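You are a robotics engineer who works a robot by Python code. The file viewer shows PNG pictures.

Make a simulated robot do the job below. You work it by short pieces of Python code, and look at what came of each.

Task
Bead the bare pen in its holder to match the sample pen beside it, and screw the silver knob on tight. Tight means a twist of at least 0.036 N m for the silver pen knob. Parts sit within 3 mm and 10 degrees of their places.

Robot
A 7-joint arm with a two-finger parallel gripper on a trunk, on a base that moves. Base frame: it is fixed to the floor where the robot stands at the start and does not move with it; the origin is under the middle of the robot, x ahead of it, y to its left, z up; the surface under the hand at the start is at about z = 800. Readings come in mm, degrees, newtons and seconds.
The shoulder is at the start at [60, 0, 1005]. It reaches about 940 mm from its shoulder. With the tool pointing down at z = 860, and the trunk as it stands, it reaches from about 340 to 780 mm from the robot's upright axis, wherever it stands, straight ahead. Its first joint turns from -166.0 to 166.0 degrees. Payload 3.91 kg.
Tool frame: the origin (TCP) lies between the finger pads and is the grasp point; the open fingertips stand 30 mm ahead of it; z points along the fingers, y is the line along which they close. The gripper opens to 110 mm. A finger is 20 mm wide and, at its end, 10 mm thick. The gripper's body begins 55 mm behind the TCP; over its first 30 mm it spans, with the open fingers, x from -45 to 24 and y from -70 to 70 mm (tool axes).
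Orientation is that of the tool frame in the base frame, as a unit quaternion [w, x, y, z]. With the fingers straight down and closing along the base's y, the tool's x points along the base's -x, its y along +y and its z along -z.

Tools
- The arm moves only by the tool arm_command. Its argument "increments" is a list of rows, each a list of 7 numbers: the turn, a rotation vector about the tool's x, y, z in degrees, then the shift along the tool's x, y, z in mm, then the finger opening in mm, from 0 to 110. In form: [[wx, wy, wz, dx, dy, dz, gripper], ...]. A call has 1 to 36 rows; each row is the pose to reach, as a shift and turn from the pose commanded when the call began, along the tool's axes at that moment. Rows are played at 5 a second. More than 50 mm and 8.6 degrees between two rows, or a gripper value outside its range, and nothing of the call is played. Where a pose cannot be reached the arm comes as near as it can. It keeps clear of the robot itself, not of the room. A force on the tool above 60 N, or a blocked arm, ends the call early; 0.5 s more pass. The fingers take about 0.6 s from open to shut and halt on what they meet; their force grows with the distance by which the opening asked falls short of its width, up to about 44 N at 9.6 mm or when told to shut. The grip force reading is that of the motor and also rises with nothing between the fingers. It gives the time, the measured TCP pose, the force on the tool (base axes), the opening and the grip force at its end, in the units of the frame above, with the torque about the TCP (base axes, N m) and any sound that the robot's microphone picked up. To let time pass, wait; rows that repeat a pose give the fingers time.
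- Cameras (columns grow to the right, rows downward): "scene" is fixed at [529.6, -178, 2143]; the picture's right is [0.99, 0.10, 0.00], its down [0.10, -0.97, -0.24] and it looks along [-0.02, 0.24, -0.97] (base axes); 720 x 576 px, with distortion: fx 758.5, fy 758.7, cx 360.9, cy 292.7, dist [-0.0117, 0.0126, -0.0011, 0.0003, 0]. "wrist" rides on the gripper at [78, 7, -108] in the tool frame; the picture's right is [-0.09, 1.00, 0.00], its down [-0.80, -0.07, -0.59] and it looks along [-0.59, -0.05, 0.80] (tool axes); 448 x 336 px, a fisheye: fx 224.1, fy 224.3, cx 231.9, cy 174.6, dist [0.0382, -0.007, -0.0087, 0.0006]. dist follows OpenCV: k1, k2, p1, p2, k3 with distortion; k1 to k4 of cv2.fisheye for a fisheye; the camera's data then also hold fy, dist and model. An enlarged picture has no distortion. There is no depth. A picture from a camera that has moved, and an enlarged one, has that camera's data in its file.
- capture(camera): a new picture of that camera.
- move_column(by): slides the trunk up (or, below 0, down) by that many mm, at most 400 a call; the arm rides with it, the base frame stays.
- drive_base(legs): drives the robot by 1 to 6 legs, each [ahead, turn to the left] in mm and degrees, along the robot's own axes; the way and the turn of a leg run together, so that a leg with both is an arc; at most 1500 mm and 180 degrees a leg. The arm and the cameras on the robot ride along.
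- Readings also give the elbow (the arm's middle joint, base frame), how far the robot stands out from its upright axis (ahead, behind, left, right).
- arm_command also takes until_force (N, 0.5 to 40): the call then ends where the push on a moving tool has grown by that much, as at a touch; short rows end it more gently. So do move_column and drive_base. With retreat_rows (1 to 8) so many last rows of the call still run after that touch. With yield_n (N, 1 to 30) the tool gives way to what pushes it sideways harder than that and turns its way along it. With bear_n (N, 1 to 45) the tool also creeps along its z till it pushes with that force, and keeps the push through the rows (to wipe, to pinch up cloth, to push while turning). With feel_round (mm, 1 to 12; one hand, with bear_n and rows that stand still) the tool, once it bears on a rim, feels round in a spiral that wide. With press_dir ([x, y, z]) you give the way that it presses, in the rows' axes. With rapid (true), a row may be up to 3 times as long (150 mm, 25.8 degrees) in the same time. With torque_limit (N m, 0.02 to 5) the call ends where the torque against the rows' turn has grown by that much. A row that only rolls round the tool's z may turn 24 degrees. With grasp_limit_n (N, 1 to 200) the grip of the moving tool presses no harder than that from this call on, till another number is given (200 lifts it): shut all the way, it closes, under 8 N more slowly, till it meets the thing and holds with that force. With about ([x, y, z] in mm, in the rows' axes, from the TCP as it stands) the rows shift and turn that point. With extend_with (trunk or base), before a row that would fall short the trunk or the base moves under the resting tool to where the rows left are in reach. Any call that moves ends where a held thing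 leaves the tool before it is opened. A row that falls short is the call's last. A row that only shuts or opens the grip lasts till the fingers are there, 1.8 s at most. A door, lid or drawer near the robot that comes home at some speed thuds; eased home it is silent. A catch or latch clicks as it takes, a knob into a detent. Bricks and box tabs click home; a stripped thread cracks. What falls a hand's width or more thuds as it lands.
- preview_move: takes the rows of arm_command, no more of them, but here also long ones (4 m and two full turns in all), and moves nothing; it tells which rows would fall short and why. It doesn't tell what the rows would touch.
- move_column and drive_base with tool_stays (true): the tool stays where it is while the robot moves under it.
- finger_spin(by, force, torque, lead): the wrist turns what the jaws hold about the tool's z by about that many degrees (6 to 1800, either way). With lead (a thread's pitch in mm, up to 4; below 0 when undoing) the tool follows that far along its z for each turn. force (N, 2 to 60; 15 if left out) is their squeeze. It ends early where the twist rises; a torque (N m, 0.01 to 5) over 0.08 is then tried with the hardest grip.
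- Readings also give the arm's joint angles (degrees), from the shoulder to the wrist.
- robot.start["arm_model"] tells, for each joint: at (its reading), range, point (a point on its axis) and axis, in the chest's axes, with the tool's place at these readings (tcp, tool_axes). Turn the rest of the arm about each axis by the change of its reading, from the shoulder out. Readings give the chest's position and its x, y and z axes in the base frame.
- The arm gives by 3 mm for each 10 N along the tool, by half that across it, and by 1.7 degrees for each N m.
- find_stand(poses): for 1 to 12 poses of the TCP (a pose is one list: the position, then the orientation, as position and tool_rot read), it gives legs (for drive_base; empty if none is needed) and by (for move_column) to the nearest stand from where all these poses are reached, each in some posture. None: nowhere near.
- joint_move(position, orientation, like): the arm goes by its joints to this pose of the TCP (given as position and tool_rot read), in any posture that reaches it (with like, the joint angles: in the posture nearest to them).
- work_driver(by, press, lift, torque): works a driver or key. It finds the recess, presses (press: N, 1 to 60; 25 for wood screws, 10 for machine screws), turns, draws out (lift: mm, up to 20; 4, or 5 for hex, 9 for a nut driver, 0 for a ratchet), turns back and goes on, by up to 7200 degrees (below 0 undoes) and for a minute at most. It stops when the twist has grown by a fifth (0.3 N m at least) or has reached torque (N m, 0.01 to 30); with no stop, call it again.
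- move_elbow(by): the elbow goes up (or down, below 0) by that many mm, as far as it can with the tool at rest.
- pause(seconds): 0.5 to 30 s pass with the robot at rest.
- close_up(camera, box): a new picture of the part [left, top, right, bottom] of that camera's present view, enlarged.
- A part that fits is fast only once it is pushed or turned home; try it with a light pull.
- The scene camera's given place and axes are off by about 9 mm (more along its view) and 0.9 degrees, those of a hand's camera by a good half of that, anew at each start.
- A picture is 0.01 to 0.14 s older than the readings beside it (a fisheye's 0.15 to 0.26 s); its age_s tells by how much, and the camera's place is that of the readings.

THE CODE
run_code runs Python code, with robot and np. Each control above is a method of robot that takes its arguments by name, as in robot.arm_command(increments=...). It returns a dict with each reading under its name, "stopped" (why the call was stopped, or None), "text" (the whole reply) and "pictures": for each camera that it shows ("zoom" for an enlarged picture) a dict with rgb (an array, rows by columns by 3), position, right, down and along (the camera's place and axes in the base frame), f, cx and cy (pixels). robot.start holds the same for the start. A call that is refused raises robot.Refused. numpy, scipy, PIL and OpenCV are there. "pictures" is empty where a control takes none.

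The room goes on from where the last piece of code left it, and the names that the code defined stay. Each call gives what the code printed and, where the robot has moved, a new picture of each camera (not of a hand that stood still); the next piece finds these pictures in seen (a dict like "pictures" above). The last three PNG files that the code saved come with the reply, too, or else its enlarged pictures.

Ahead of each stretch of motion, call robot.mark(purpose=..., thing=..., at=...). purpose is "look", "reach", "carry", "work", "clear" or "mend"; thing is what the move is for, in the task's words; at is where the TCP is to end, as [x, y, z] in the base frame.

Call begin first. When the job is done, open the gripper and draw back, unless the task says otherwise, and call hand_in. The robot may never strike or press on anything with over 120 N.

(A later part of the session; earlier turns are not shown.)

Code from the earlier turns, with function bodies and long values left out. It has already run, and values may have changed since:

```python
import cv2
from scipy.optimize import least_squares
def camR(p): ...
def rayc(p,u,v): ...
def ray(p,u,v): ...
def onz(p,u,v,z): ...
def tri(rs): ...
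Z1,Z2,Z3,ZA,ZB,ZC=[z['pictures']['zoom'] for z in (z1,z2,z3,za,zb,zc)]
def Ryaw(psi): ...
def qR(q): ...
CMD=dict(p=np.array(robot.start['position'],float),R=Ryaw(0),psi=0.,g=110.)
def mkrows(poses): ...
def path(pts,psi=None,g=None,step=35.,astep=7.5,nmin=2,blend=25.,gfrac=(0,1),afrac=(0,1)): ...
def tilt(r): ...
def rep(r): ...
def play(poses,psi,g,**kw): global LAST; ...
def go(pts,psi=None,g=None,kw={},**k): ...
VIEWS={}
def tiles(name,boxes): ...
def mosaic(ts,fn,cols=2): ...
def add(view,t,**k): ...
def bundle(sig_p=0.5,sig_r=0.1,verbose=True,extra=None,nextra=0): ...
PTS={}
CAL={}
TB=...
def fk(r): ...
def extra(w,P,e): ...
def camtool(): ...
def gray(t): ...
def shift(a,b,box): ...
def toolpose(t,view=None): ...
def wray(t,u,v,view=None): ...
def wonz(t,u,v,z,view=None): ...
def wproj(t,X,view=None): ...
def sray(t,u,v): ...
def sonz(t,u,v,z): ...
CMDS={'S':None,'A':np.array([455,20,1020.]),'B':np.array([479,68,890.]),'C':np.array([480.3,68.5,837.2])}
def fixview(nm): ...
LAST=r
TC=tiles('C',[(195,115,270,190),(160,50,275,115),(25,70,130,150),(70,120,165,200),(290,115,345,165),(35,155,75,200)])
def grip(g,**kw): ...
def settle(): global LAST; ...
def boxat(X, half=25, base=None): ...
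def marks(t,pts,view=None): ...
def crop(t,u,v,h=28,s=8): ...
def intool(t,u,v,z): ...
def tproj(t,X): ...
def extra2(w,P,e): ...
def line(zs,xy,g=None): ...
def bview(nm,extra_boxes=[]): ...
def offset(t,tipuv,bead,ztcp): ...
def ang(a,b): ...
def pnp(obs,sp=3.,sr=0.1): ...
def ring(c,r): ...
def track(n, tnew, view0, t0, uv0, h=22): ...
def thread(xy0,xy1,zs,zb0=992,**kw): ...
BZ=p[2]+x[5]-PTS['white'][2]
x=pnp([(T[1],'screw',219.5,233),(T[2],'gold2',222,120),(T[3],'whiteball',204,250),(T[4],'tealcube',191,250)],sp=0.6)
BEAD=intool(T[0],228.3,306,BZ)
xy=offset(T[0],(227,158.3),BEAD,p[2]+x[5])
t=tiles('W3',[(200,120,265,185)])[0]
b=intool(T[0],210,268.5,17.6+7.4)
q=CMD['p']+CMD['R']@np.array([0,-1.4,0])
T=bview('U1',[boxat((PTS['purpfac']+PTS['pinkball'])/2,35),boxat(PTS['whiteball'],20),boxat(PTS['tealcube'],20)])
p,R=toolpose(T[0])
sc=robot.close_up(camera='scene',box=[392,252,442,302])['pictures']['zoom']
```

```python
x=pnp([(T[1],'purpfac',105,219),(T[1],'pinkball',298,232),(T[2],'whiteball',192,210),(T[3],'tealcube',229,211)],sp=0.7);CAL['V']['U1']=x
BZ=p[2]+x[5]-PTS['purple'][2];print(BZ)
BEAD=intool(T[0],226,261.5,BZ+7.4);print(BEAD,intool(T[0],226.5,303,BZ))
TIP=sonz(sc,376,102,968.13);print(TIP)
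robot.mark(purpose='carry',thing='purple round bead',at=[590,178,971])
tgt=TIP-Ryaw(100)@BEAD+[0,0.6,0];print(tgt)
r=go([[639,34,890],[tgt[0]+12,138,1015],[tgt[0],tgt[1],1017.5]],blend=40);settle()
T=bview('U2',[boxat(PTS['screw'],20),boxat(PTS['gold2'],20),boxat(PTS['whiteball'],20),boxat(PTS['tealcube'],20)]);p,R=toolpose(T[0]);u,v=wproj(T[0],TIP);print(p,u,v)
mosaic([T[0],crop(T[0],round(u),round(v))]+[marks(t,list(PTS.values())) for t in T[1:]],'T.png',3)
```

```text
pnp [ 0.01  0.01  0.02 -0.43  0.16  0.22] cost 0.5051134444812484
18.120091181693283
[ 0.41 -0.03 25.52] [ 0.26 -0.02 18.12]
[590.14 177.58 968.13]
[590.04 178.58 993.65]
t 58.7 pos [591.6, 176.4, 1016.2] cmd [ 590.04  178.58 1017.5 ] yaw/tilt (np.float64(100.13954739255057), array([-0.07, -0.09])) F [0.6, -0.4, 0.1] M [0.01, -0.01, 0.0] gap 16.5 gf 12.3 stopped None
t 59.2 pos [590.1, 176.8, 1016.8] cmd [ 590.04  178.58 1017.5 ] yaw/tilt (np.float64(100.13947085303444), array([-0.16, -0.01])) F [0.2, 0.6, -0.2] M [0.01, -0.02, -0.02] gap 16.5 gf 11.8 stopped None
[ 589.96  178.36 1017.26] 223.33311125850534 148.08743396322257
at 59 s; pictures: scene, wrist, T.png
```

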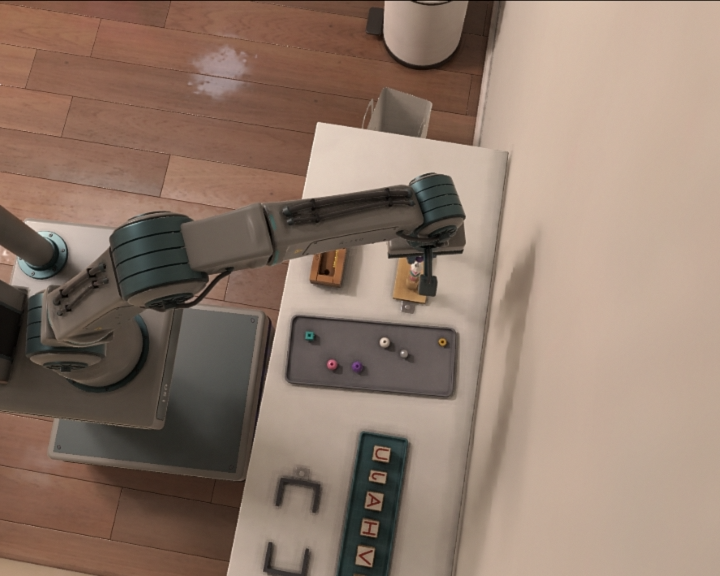

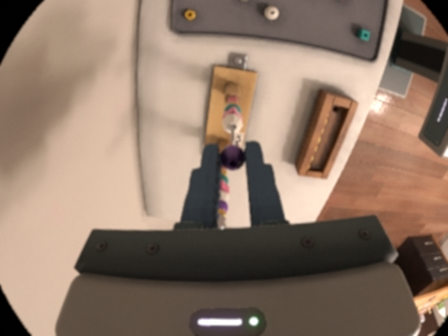

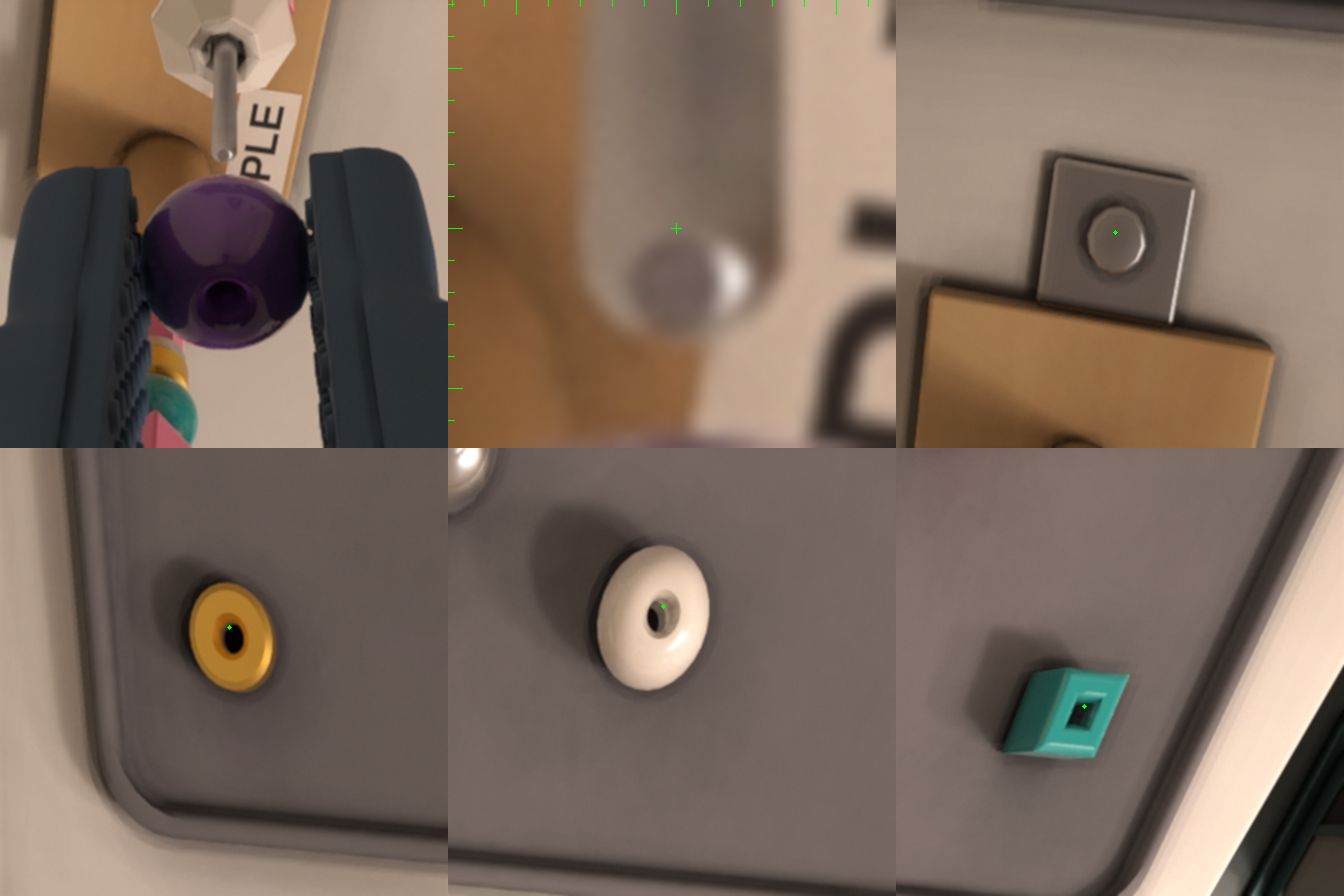

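```python
x=pnp([(T[1],'screw',219.5,240),(T[2],'gold2',230,188),(T[3],'whiteball',215,166),(T[4],'tealcube',188,266)],sp=0.7);CAL['V']['U2']=x
BEAD=intool(T[0],226,261,BZ+7.4)
xy=offset(T[0],(223.5,154.8),BEAD,p[2]+x[5]);print(xy)
RIMT=T[2]
r=thread(xy,xy+[-0.3,0.1],[1011,1006,1002,999,996,991,983,976,972,970.5])
t=tiles('U3',[(200,120,265,185)])[0];print(fk(LAST))
mosaic([t],'T.png',1)
rz=robot.close_up(camera='scene',box=[425,322,465,358])['pictures']['zoom']
mosaic([rz],'sc.png',1)
mosaic([cv2.resize(k['rgb'],None,fx=1.5,fy=1.5,interpolation=cv2.INTER_CUBIC) for k in (RIMT,VIEWS['W1']['tiles'][3],TC[5],VIEWS['P1']['tiles'][3])],'rim.png',2)
```

```text
pnp [-0.07 -0.03  0.02  0.11 -0.66 -0.35] cost 1.2506839005139092
rod in tool [ 0.21 -0.22 48.79] bead [ 0.47 -0.02 25.52] shift [0.15 0.29]
[590.19 178.87]
t 61.7 pos [590.6, 177.7, 972.5] cmd [589.89 178.97 970.5 ] yaw/tilt (np.float64(100.13949101716021), array([ 0., -0.])) F [-0.3, 0.8, 3.3] M [0.02, 0.04, 0.03] gap 16.5 gf 11.7 stopped None
[590.33 177.87 972.1 ]
at 62 s; pictures: scene, wrist, T.png, sc.png, rim.png
```

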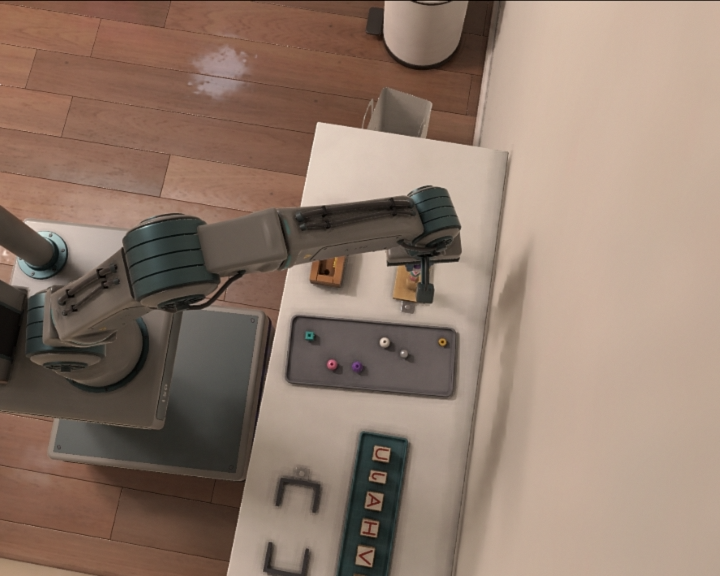

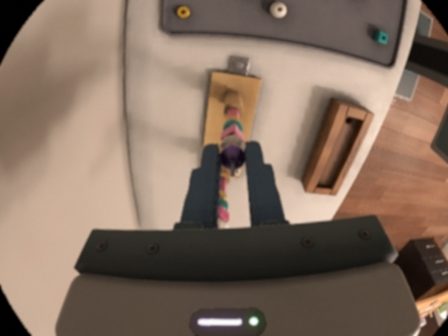

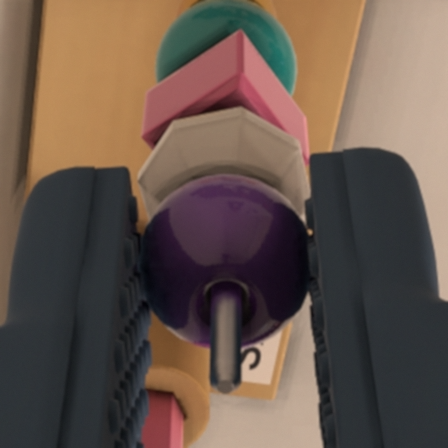

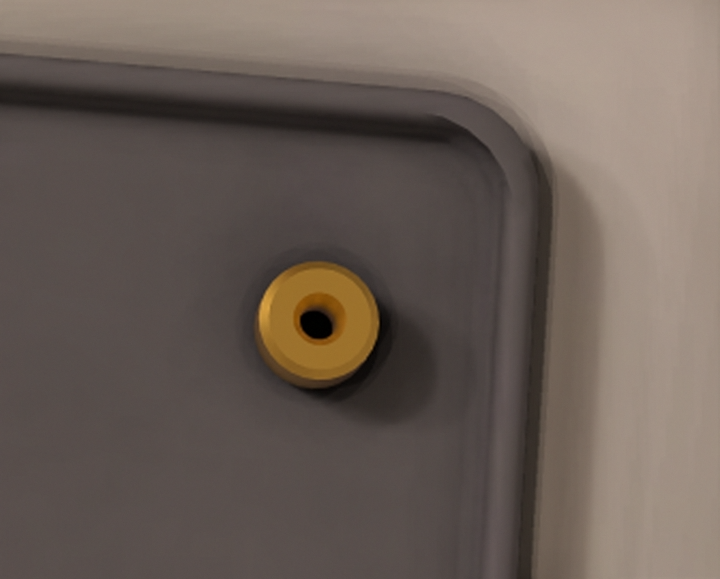

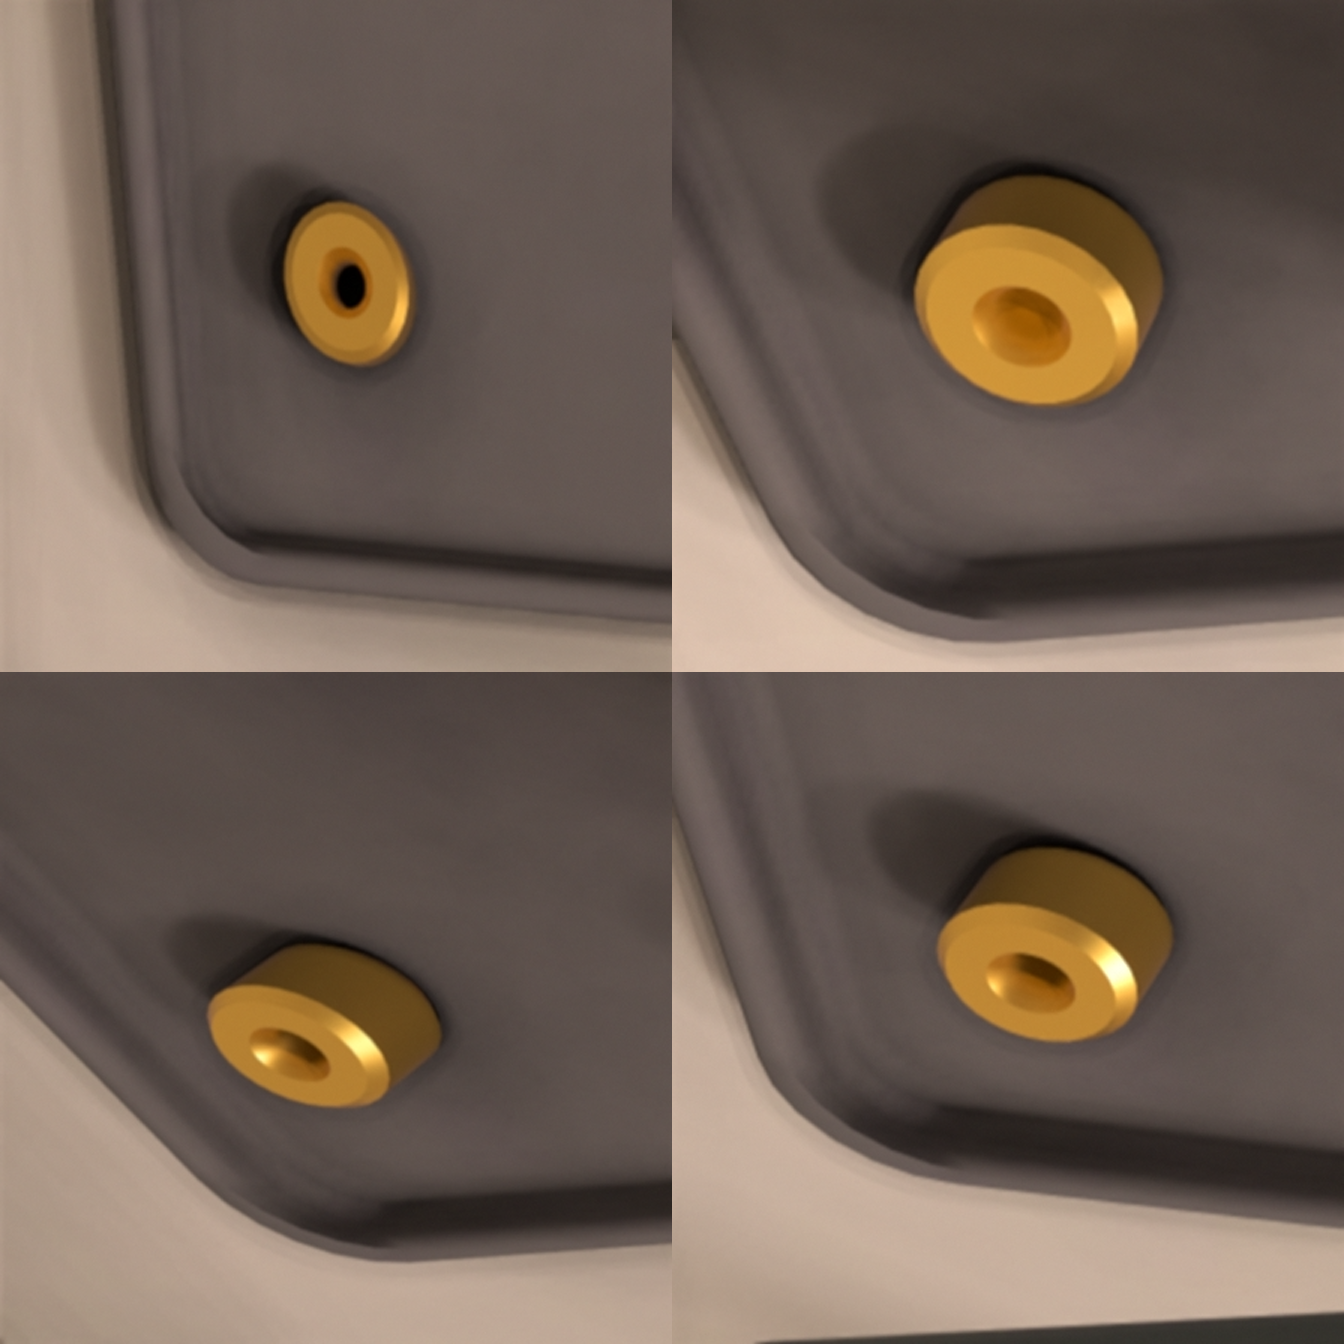

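```python
G2=PTS['gold2'];W13=VIEWS['W1']['tiles'][3]
for z in (805,809,812):
    a=wonz(W13,(1100-672)/1.5,549/1.5,z,'W1');a2=wonz(W13,(1300-672)/1.5,534/1.5,z,'W1');b=wonz(W13,(1100-672)/1.5,610/1.5,z,'W1')
    c=wonz(RIMT,400/1.5,545/1.5,z,'U2');d=wonz(RIMT,400/1.5,568/1.5,z,'U2');e=wonz(RIMT,167/1.5,290/1.5,z,'U2');e2=wonz(RIMT,150/1.5,50/1.5,z,'U2')
    print(z,'+y foot',(a-G2)[:2],(a2-G2)[:2],(c-G2)[:2],(sonz(rz,335,130,z)-G2)[:2],'lip',(b-G2)[:2],(d-G2)[:2],'| +x lip',(e-G2)[:2],(e2-G2)[:2],(sonz(rz,500,330,z)-G2)[:2])
print(sonz(rz,319,319,812)-G2)
oc,Rc=camtool();e=Rc@rayc(t,226,385);print('tip in tool',oc+e*(0.4-oc[0])/e[0])
```

```text
805 +y foot [ 3.74 22.85] [-10.5   22.58] [-4.45 23.05] [ 0.99 23.3 ] lip [ 5.32 28.28] [-4.41 25.28] | +x lip [21.25  2.4 ] [ 21.47 -17.3 ] [21.59  2.28]
809 +y foot [ 1.7  19.84] [-12.13  19.58] [-5.08 22.98] [ 0.64 22.48] lip [ 3.23 25.11] [-5.04 25.19] | +x lip [20.3   2.59] [ 20.51 -16.85] [21.18  1.52]
812 +y foot [ 0.17 17.59] [-13.35  17.33] [-5.55 22.93] [ 0.37 21.87] lip [ 1.67 22.74] [-5.51 25.12] | +x lip [19.58  2.74] [ 19.8  -16.52] [20.87  0.96]
[ 0.4  -0.03 -0.01]
tip in tool [ 0.4  -0.12  4.52]
at 62 s; pictures: none, as the robot has not moved
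```

```python
robot.mark(purpose='clear',thing='purple round bead',at=[597,138,980])
r=grip(27)
robot.mark(purpose='reach',thing='second gold spacer bead',at=[653.8,78.4,837])
r=go([[597,138,980],[653.8,78.4,905],[653.8,78.4,850]],psi=1,g=19,afrac=(0.17,0.95),gfrac=(0.45,0.451),astep=8.2,blend=25);settle()
T=bview('H0',[boxat(PTS['whiteball'],20),boxat(PTS['purpfac'],20)]);p,R=toolpose(T[0]);print(p,R.T@(PTS['gold2']-p),wproj(T[0],PTS['gold2']))
mosaic([marks(t,list(PTS.values())) for t in T],'T.png',3)
```

```text
t 62.4 pos [590.3, 177.6, 970.4] cmd [589.89 178.97 970.5 ] yaw/tilt (np.float64(99.97806470724775), array([-0.16, -0.01])) F [-0.7, -0.3, 0.0] M [0.0, -0.04, -0.03] gap 26.8 gf 0.0 stopped None
t 67.0 pos [653.9, 78.7, 850.3] cmd [653.8  78.4 850. ] yaw/tilt (np.float64(1.1459919525496778), array([-0.12,  0.11])) F [0.3, 0.6, -0.3] M [0.05, 0.01, 0.01] gap 19.2 gf 0.1 stopped None
t 67.5 pos [654.0, 78.9, 850.7] cmd [653.8  78.4 850. ] yaw/tilt (np.float64(1.260570862489126), array([-0.12,  0.11])) F [0.9, 0.9, 0.5] M [0.01, 0.01, 0.0] gap 19.2 gf 0.0 stopped None
[653.35  78.15 850.39] [-0.22  0.21 38.38] [228.07 203.44]
at 67 s; pictures: scene, wrist, T.png
```

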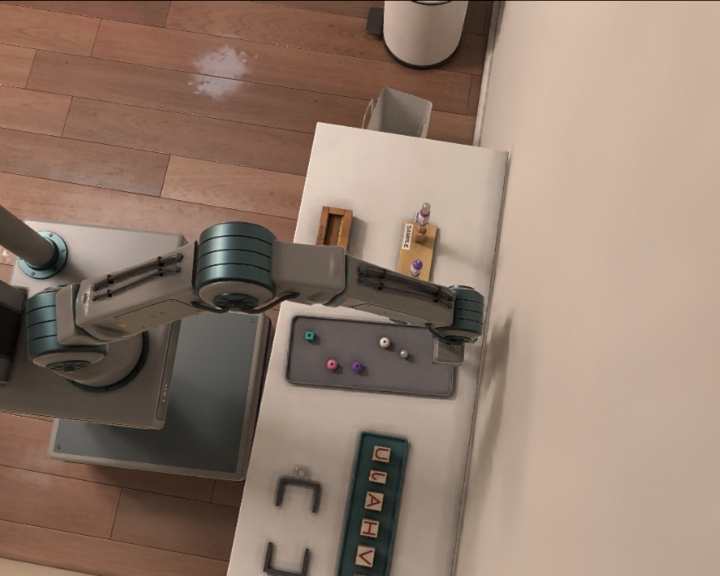

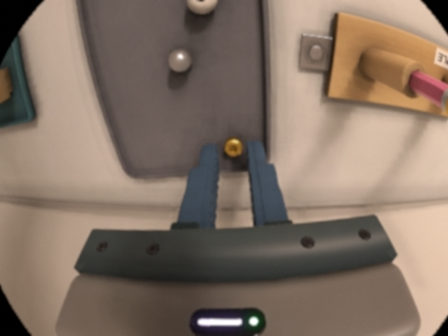

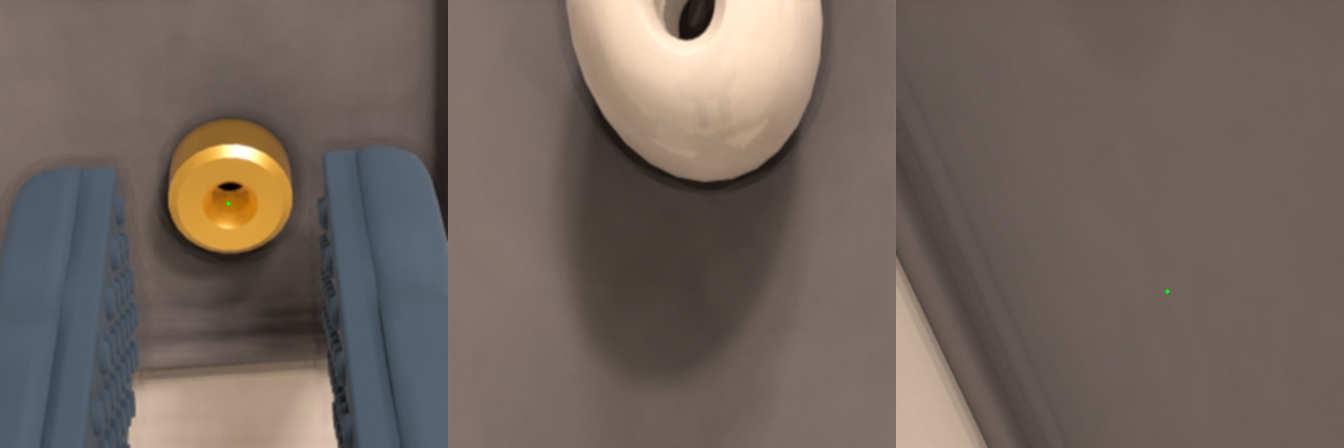

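```python
print(intool(T[0],230,205,38.4))
KH=tiles('H0',[(160,42,200,82),boxat(PTS['screw'],20)]);fixview('H0')
r=play(line([845,840,837.5,836.8],(653.9,78.7)),1,19,until_force=4)
if not r['stopped']: r=grip(0)
T=bview('H1',[boxat(PTS['screw'],20),boxat([586.8,49.3,815],20)]);p,R=toolpose(T[0]);print(p,R.T@(PTS['gold2']-p),wproj(T[0],PTS['gold2']))
mosaic([marks(t,list(PTS.values())) for t in T+KH],'T.png',3)
sc=robot.close_up(camera='scene',box=[392,245,442,295])['pictures']['zoom']
mosaic([sc],'sc.png',1)
```

```text
[-0.44  0.4  38.4 ]
t 68.6 pos [653.9, 77.6, 836.2] cmd [653.9  78.7 836.8] yaw/tilt (np.float64(1.260570862489126), array([-0.12,  0.11])) F [-0.7, -0.4, -0.6] M [0.0, 0.02, 0.01] gap 19.2 gf 0.1 stopped None
t 69.5 pos [654.0, 77.8, 835.9] cmd [653.9  78.7 836.8] yaw/tilt (np.float64(1.260570862489126), array([-0.12,  0.11])) F [-0.4, 0.7, 0.7] M [-0.01, 0.0, -0.01] gap 13.0 gf 12.4 stopped None
[653.83  78.34 836.9 ] [ 0.22 -0.01 24.89] [226.31 266.4 ]
at 70 s; pictures: scene, wrist, T.png, sc.png
```

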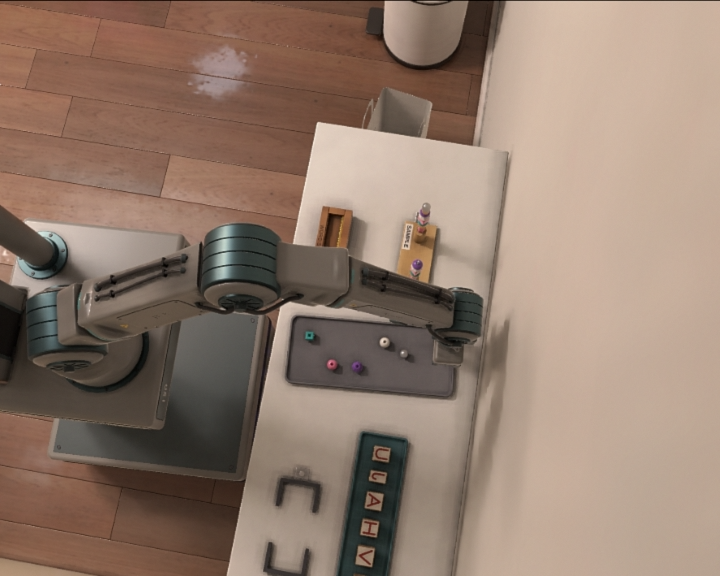

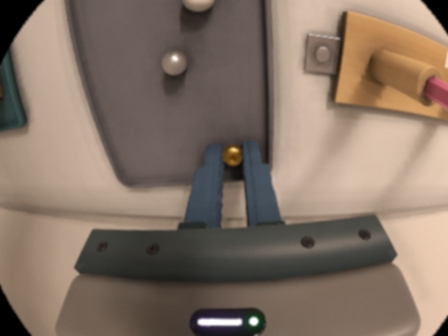

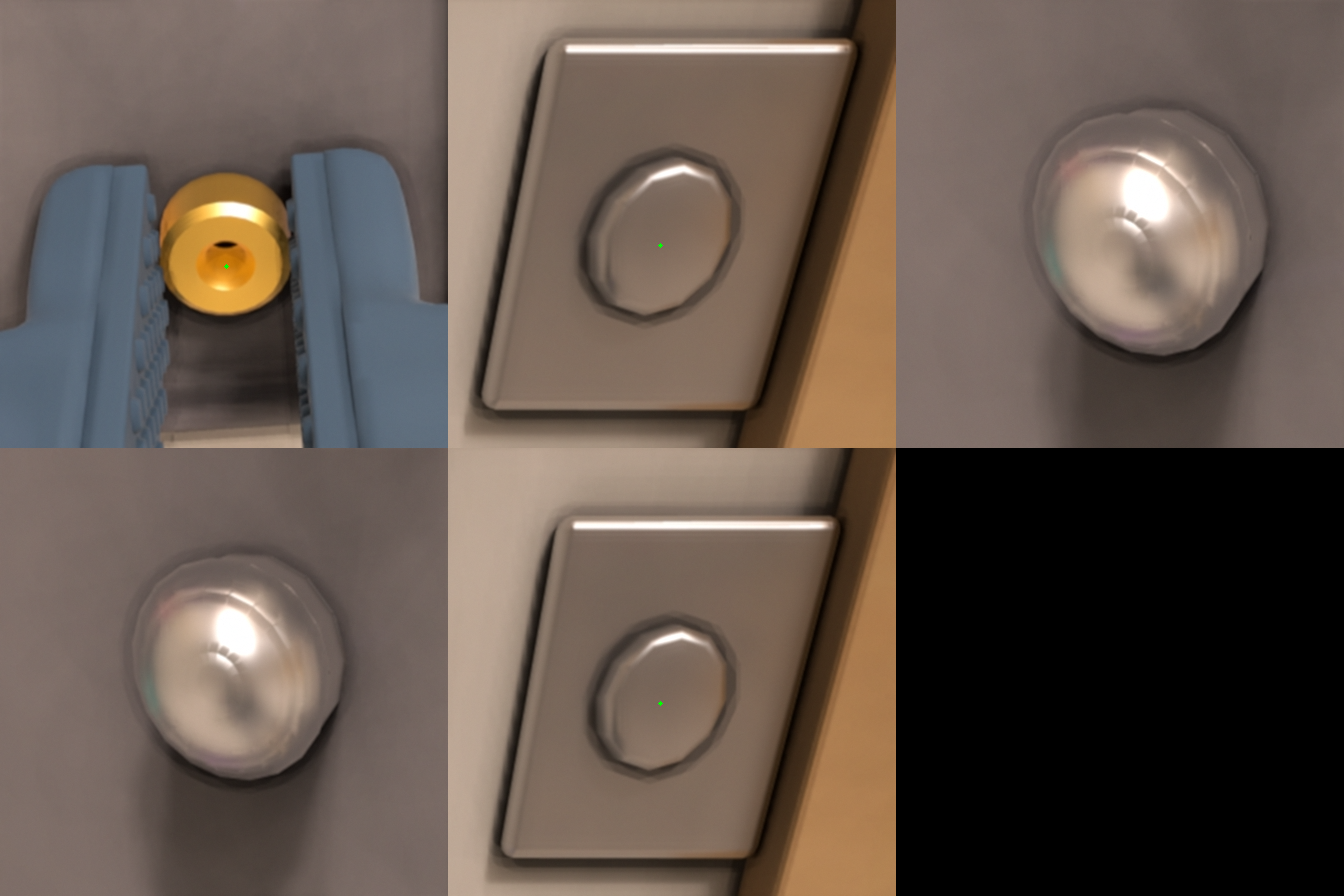

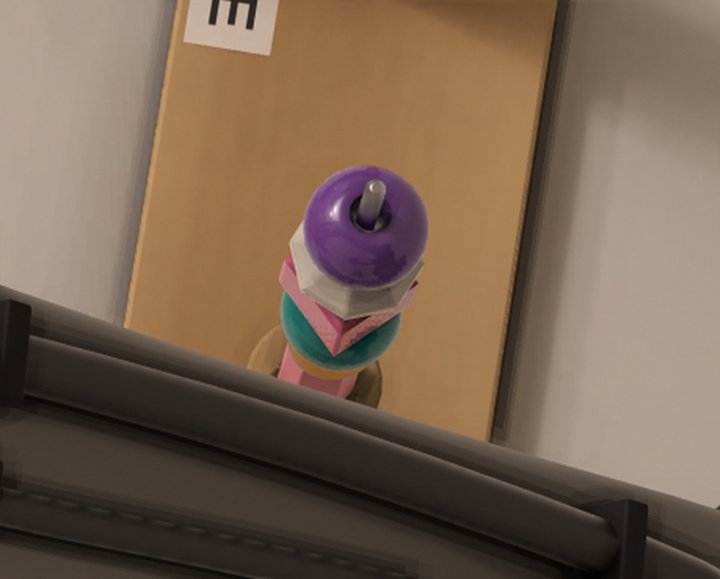

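```python
BZ=p[2]-PTS['gold2'][2];BEAD=intool(T[0],226,266,BZ);print(BEAD)
TIP=sonz(sc,375.5,186,968.13);print(TIP)
robot.mark(purpose='carry',thing='second gold spacer bead',at=[590,178,987])
tgt=TIP-Ryaw(1)@BEAD+[0,0.6,0];print(tgt)
r=go([[652,81,915],[612,145,1016],[tgt[0],tgt[1],1017]],blend=35);settle()
T=bview('H2',[boxat(PTS['screw'],20),boxat(PTS['whiteball'],20),boxat([586.8,49.3,815],20),boxat([594.8,270,960],40)]);p,R=toolpose(T[0]);u,v=wproj(T[0],TIP);print(p,u,v)
mosaic([T[0],crop(T[0],round(u),round(v))]+[marks(t,list(PTS.values())) for t in T[1:]],'T.png',3)
```

```text
[ 0.27 -0.04 24.89]
[590.1  177.25 968.13]
[590.36 177.9  993.02]
t 71.8 pos [590.2, 178.0, 1017.1] cmd [ 590.36  177.9  1017.  ] yaw/tilt (np.float64(1.1459919525496778), array([-0.12,  0.11])) F [0.2, -0.8, -0.7] M [0.02, 0.01, 0.0] gap 12.9 gf 13.8 stopped None
t 72.3 pos [590.2, 178.0, 1016.9] cmd [ 590.36  177.9  1017.  ] yaw/tilt (np.float64(1.260570862489126), array([-0.12,  0.11])) F [-0.3, -0.7, 0.3] M [-0.03, 0.02, -0.03] gap 12.9 gf 13.6 stopped None
[ 589.83  177.75 1017.03] 221.3879295577027 157.60767145845716
at 72 s; pictures: scene, wrist, T.png
```

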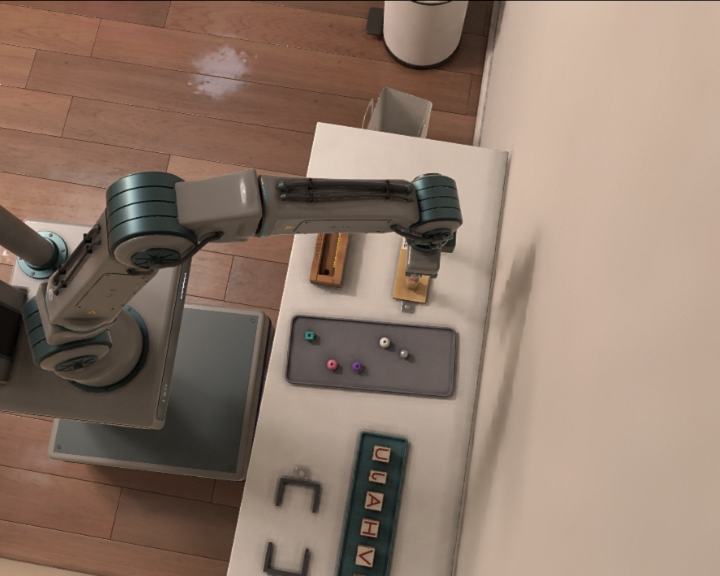

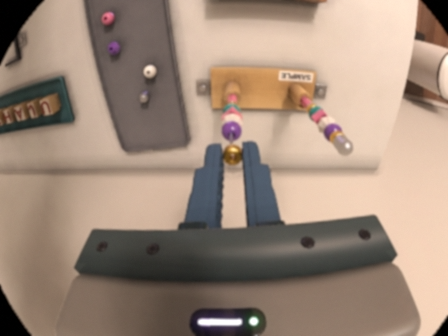

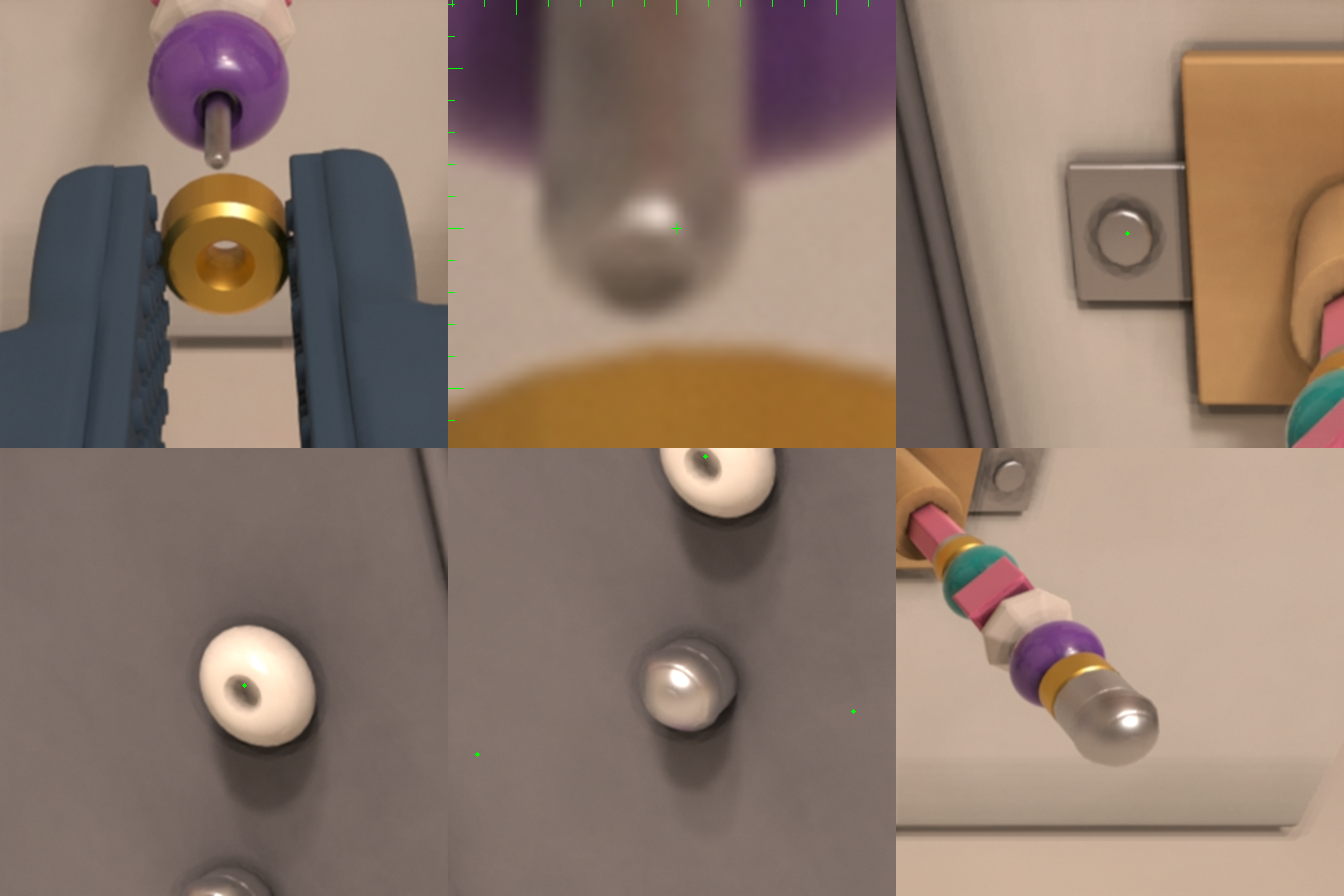

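```python
x=pnp([(T[1],'screw',228.5,238),(T[2],'whiteball',242,243)],sp=0.6);CAL['V']['H2']=x
BEAD=intool(T[0],225.5,265,BZ)
xy=offset(T[0],(216.7,163),BEAD,p[2]+x[5]);print(xy)
r=thread(xy,xy,[1011,1006,1002,999,996,992,989,987.5])
t=tiles('H3',[(200,120,265,185)])[0];print(fk(LAST))
mosaic([t],'T.png',1)
```

```text
pnp [ 0.04  0.06 -0.01 -0.38  0.24 -0.17] cost 0.6725109446083763
rod in tool [-0.75 -1.08 48.74] bead [ 0.39 -0.08 24.89] shift [ 1.15 -0.98]
[591.52 176.92]
t 74.3 pos [592.0, 176.4, 988.6] cmd [591.52 176.92 987.5 ] yaw/tilt (np.float64(1.260570862489126), array([-0.12,  0.11])) F [-0.3, -0.4, 0.7] M [0.04, 0.02, -0.01] gap 12.9 gf 13.8 stopped None
[590.88 176.32 988.06]
at 74 s; pictures: scene, wrist, T.png
```

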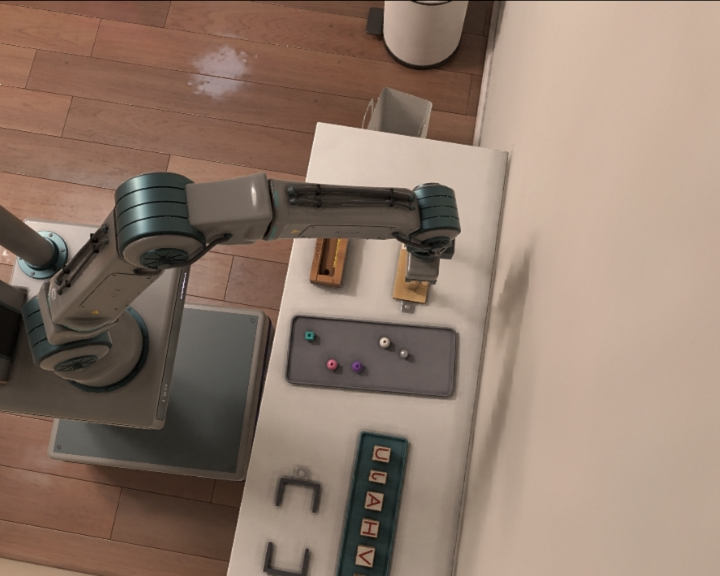

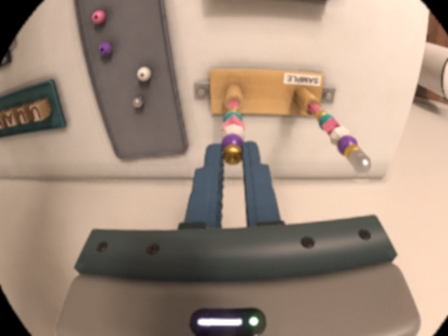

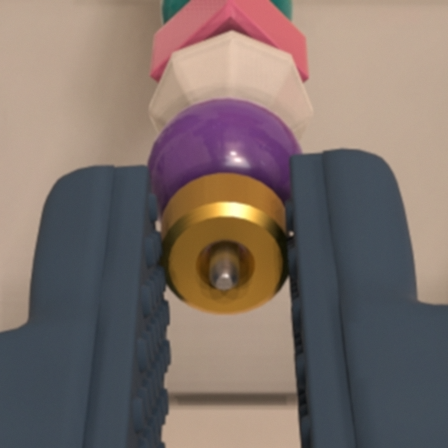

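```python
CMDS['H3']=CMD['p'].copy()
SM=tiles('H3',[(335,135,380,180),(300,90,380,180)]);fixview('H3')
KT=[(VIEWS['W1']['tiles'][5],'W1'),(KH[0],None),(VIEWS['H1']['tiles'][2],None),(TC[3],'C'),(TB[3],'B')]
mosaic([SM[0],SM[1],KT[0][0],crop(TC[3],120,175,75,3),crop(TB[3],120,120,75,3),crop(VIEWS['P2']['tiles'][6],190,360,75,3)],'K.png',3)
```

```text
at 74 s; pictures: K.png
```

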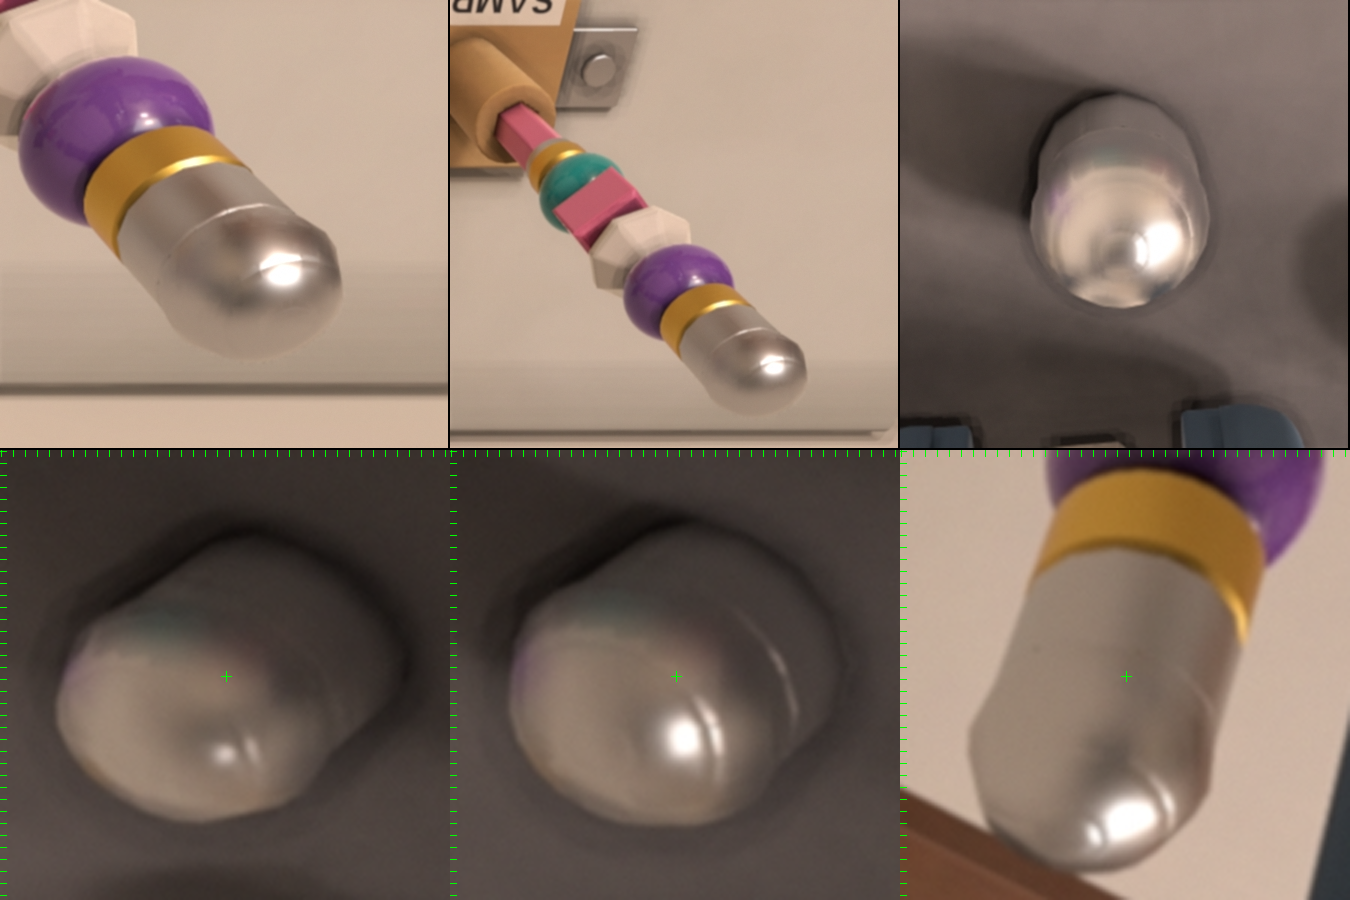

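```python
def fitball(sets,x0):
    def res(x):
        out=[]
        for rays in sets:
            for o,d in rays:
                v=x[:3]-o;out.append(np.linalg.norm(v-d*(v@d))-x[3])
        return out
    s=least_squares(res,x0);return s.x,np.round(s.fun,2)
s1=[wray(KT[0][0],u,v,'W1') for u,v in [(131,218),(309,218),(221,307),(158,283),(285,281)]]
s2=[wray(TC[3],120+(x_-226)/3,175+(y_-676)/3,'C') for x_,y_ in [(57,705),(75,765),(130,808),(200,822),(280,805),(100,620)]]
s3=[wray(TB[3],120+(x_-676)/3,120+(y_-676)/3,'B') for x_,y_ in [(510,690),(530,765),(590,812),(670,826),(740,808),(540,605)]]
s4=[wray(KT[2][0],u-896,v) for u,v in [(1034,215),(1050,155),(1050,280),(1090,325),(1090,122)]]
s5=[sray(ZC,u,v) for u,v in [(257,277),(322,277),(289,245)]]
KB,f=fitball([s1,s2,s3,s4,s5],[586.8,49.3,817,6.8]);print(KB,f)
for z in (804,805,806):
    v=np.array([wonz(KT[0][0],u,v,z,'W1') for u,v in [(160,119),(185,101),(217,94),(250,99),(277,116)]]);d=v[:,:2]-KB[:2];print(z,np.linalg.norm(d,axis=1),np.degrees(np.arctan2(d[:,1],d[:,0]))%30)
v=np.array([wonz(KT[2][0],u-896,v,805) for u,v in [(1180,112),(1225,135),(1255,175),(1268,225),(1258,278),(1232,322),(1195,349),(1155,355)]]);d=v[:,:2]-KB[:2];print(np.linalg.norm(d,axis=1),np.degrees(np.arctan2(d[:,1],d[:,0]))%30)
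TP=VIEWS['P2']['tiles'][6]
a1=[wray(SM[0],u,v) for u,v in [(340,285),(325,235),(320,330),(250,358),(190,340)]]
a2=[wray(TP,190+(x_-1126)/3,360+(y_-676)/3,'P2') for x_,y_ in [(969,745),(985,815),(1030,860),(1100,871),(1170,840),(1211,785)]]
a3=[sray(ZA,u,v) for u,v in [(327,135),(427,135),(378,88)]]
a4=[wray(VIEWS['H2']['tiles'][4],u-896,v-448,'H2') for u,v in [(1159,725),(1150,698),(1148,752),(1115,766)]]
SB,f=fitball([a1,a2,a3,a4],[594.8,270,973,6.8]);print(SB,f)
for z in (953,954,955,960,961,962): print(z,wproj(SM[0],[SB[0]-4.77,SB[1]-4.77,z]))
oc,Rc=camtool();e=Rc@rayc(t,224.5,281);print('tip in tool',oc+e*(0.2-oc[0])/e[0])
```

```text
[587.1   49.44 814.4    6.98] [ 0.1   0.18 -0.34 -0.14  0.04 -0.09  0.19  0.21  0.06  0.14 -0.03 -0.15  0.21  0.07 -0.18 -0.02  0.17 -0.03  0.21 -0.22 -0.45  0.24 -0.34  0.38
 -0.2 ]
804 [6.79 6.87 6.89 7.01 7.09] [10.64 19.02 26.33  3.36 11.37]
805 [7.03 7.18 7.21 7.3  7.29] [ 8.66 18.05 26.53  4.67 13.58]
806 [7.28 7.48 7.54 7.58 7.51] [ 6.81 17.16 26.7   5.89 15.66]
[6.89 7.   6.95 6.85 6.75 7.38 8.39 9.2 ] [13.46 16.46 21.48 24.97 24.25 24.12 29.27  9.71]
[594.44 269.67 972.73   7.05] [-0.65 -0.22 -0.62 -0.47 -0.12  0.1   0.22  0.42  0.29  0.11  0.11 -0.13  0.23 -0.09  0.04  0.28  0.29  0.21]
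953 [114.36 137.2 ]
954 [119.03 142.06]
955 [123.75 146.96]
960 [148.11 172.26]
961 [153.13 177.49]
962 [158.21 182.76]
tip in tool [ 0.2  -0.21 22.21]
at 74 s; pictures: none, as the robot has not moved
```

```python
robot.mark(purpose='clear',thing='second gold spacer bead',at=[591.5,177,1012])
r=grip(24)
robot.mark(purpose='reach',thing='silver pen knob',at=[587.3,49.6,836.3])
r=go([[591.3,176,1020],[588,100,985],[587.3,49.6,890],[587.3,49.6,836.3]],psi=71,afrac=(0.2,0.85),blend=22,step=30);settle()
T=bview('K0',[boxat(PTS['purpfac'],20),boxat(PTS['pinkball'],20),boxat(PTS['tealcube'],20),boxat(PTS['whiteball'],20)]);p,R=toolpose(T[0]);print(p,R.T@(KB[:3]-p),wproj(T[0],KB[:3]))
mosaic([marks(t,list(PTS.values())+[KB[:3]]) for t in T],'T.png',3)
sc=robot.close_up(camera='scene',box=[392,245,442,295])['pictures']['zoom']
mosaic([sc],'sc.png',1)
```

```text
t 74.9 pos [592.1, 176.6, 988.4] cmd [591.52 176.92 987.5 ] yaw/tilt (np.float64(1.260570862489126), array([-0.12,  0.11])) F [0.0, 0.7, -0.2] M [0.0, 0.02, 0.01] gap 23.6 gf 0.2 stopped None
t 79.2 pos [587.8, 48.0, 838.0] cmd [587.3  49.6 836.3] yaw/tilt (np.float64(70.78253486596894), array([-0.21, -0.29])) F [-0.4, -0.5, 0.1] M [0.01, 0.01, 0.01] gap 23.6 gf 0.0 stopped None
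t 79.7 pos [587.9, 48.2, 837.5] cmd [587.3  49.6 836.3] yaw/tilt (np.float64(70.78253486596894), array([-0.21, -0.29])) F [0.0, 0.1, -0.4] M [0.0, 0.02, 0.01] gap 23.6 gf 0.1 stopped None
[587.34  49.32 836.72] [-0.13  0.22 22.32] [229.02 282.89]
at 80 s; pictures: scene, wrist, T.png, sc.png
```

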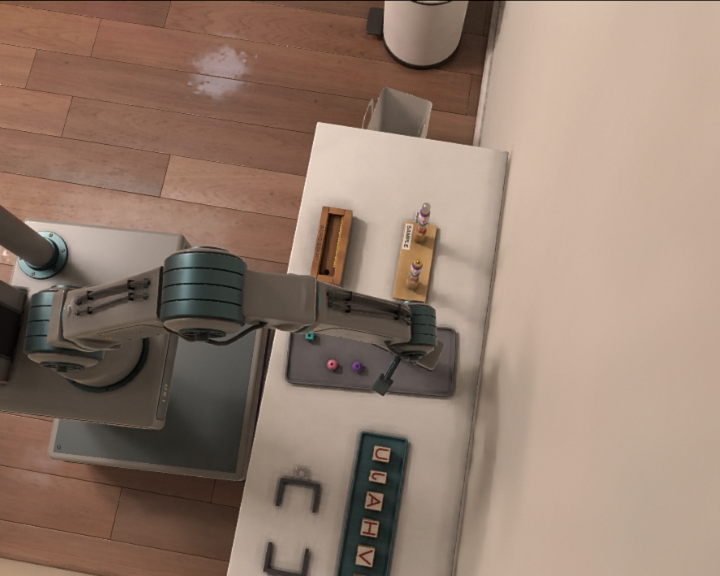

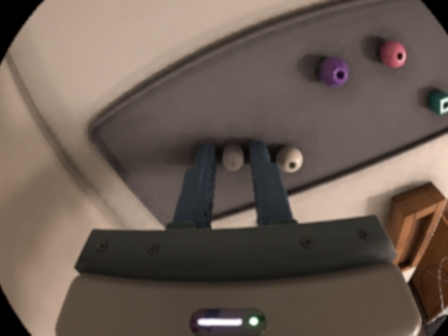

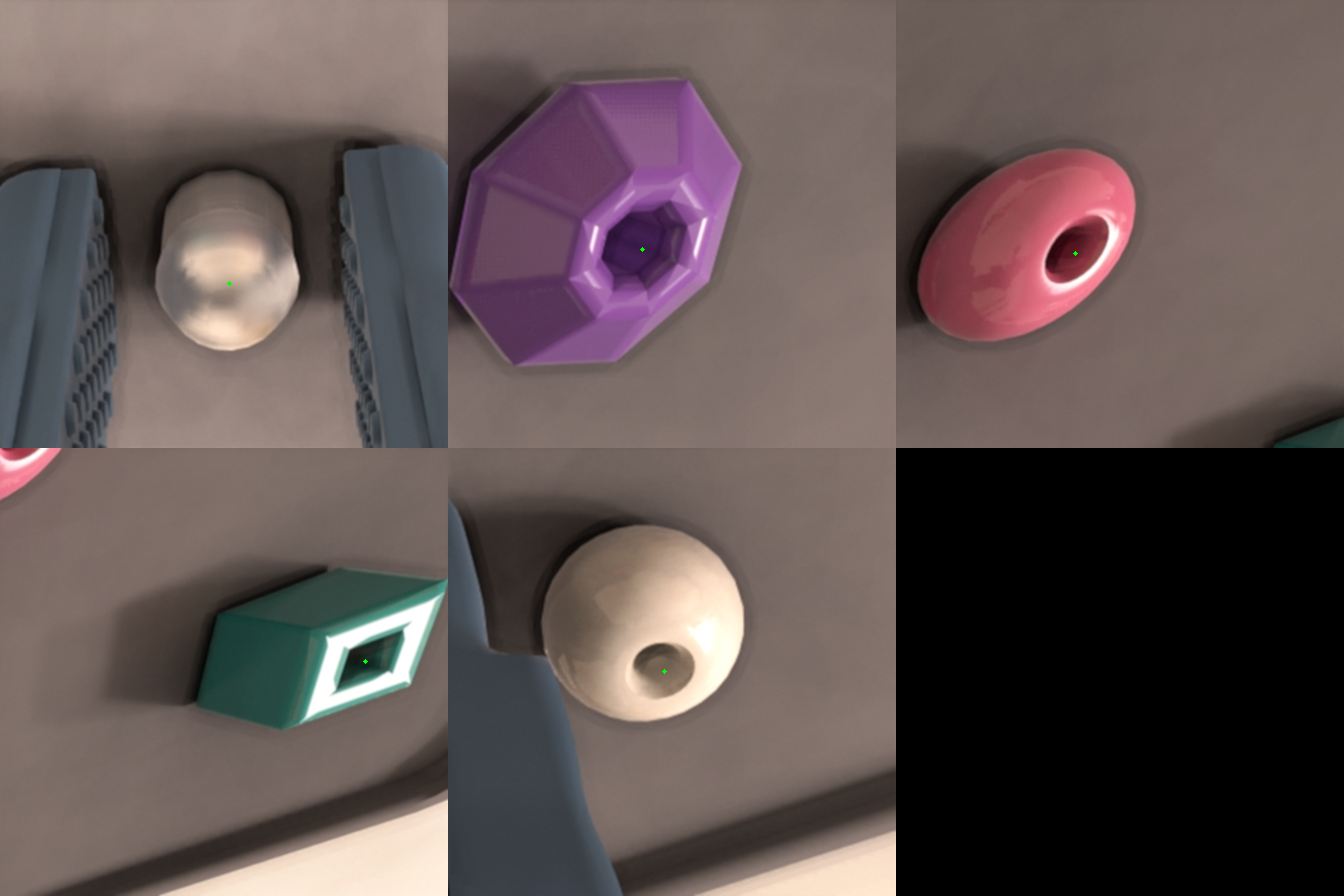

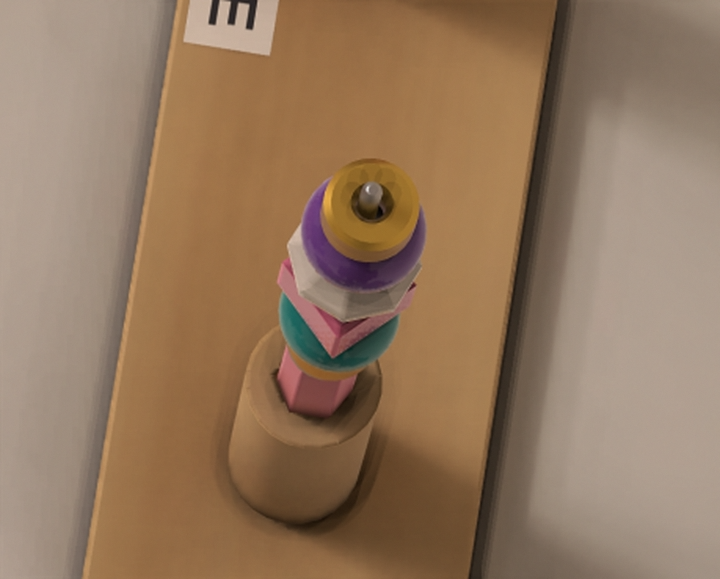

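```python
x=pnp([(T[1],'purpfac',194,251),(T[2],'pinkball',182,252),(T[3],'tealcube',368,212),(T[4],'whiteball',215.5,222)],sp=0.6);CAL['V']['K0']=x
KZ=p[2]+x[5]-KB[2];print(KZ,intool(T[0],227,279,KZ))
TIP=sonz(sc,372,188.5,968.13);print(TIP)
r=grip(0)
T=bview('K1');mosaic([crop(T[0],226,250,110,4)],'T.png',1)
```

```text
pnp [ 0.03 -0.04  0.   -0.07  0.01 -0.13] cost 1.4704972072770797
22.194435111111147 [ 0.43  0.06 22.19]
[589.64 176.83 968.13]
t 81.0 pos [587.3, 49.5, 836.2] cmd [587.3  49.6 836.3] yaw/tilt (np.float64(70.87554882359238), array([-0.07,  0.09])) F [0.5, -0.4, -0.2] M [-0.01, -0.02, -0.04] gap 13.5 gf 12.4 stopped None
at 81 s; pictures: scene, wrist, T.png
```

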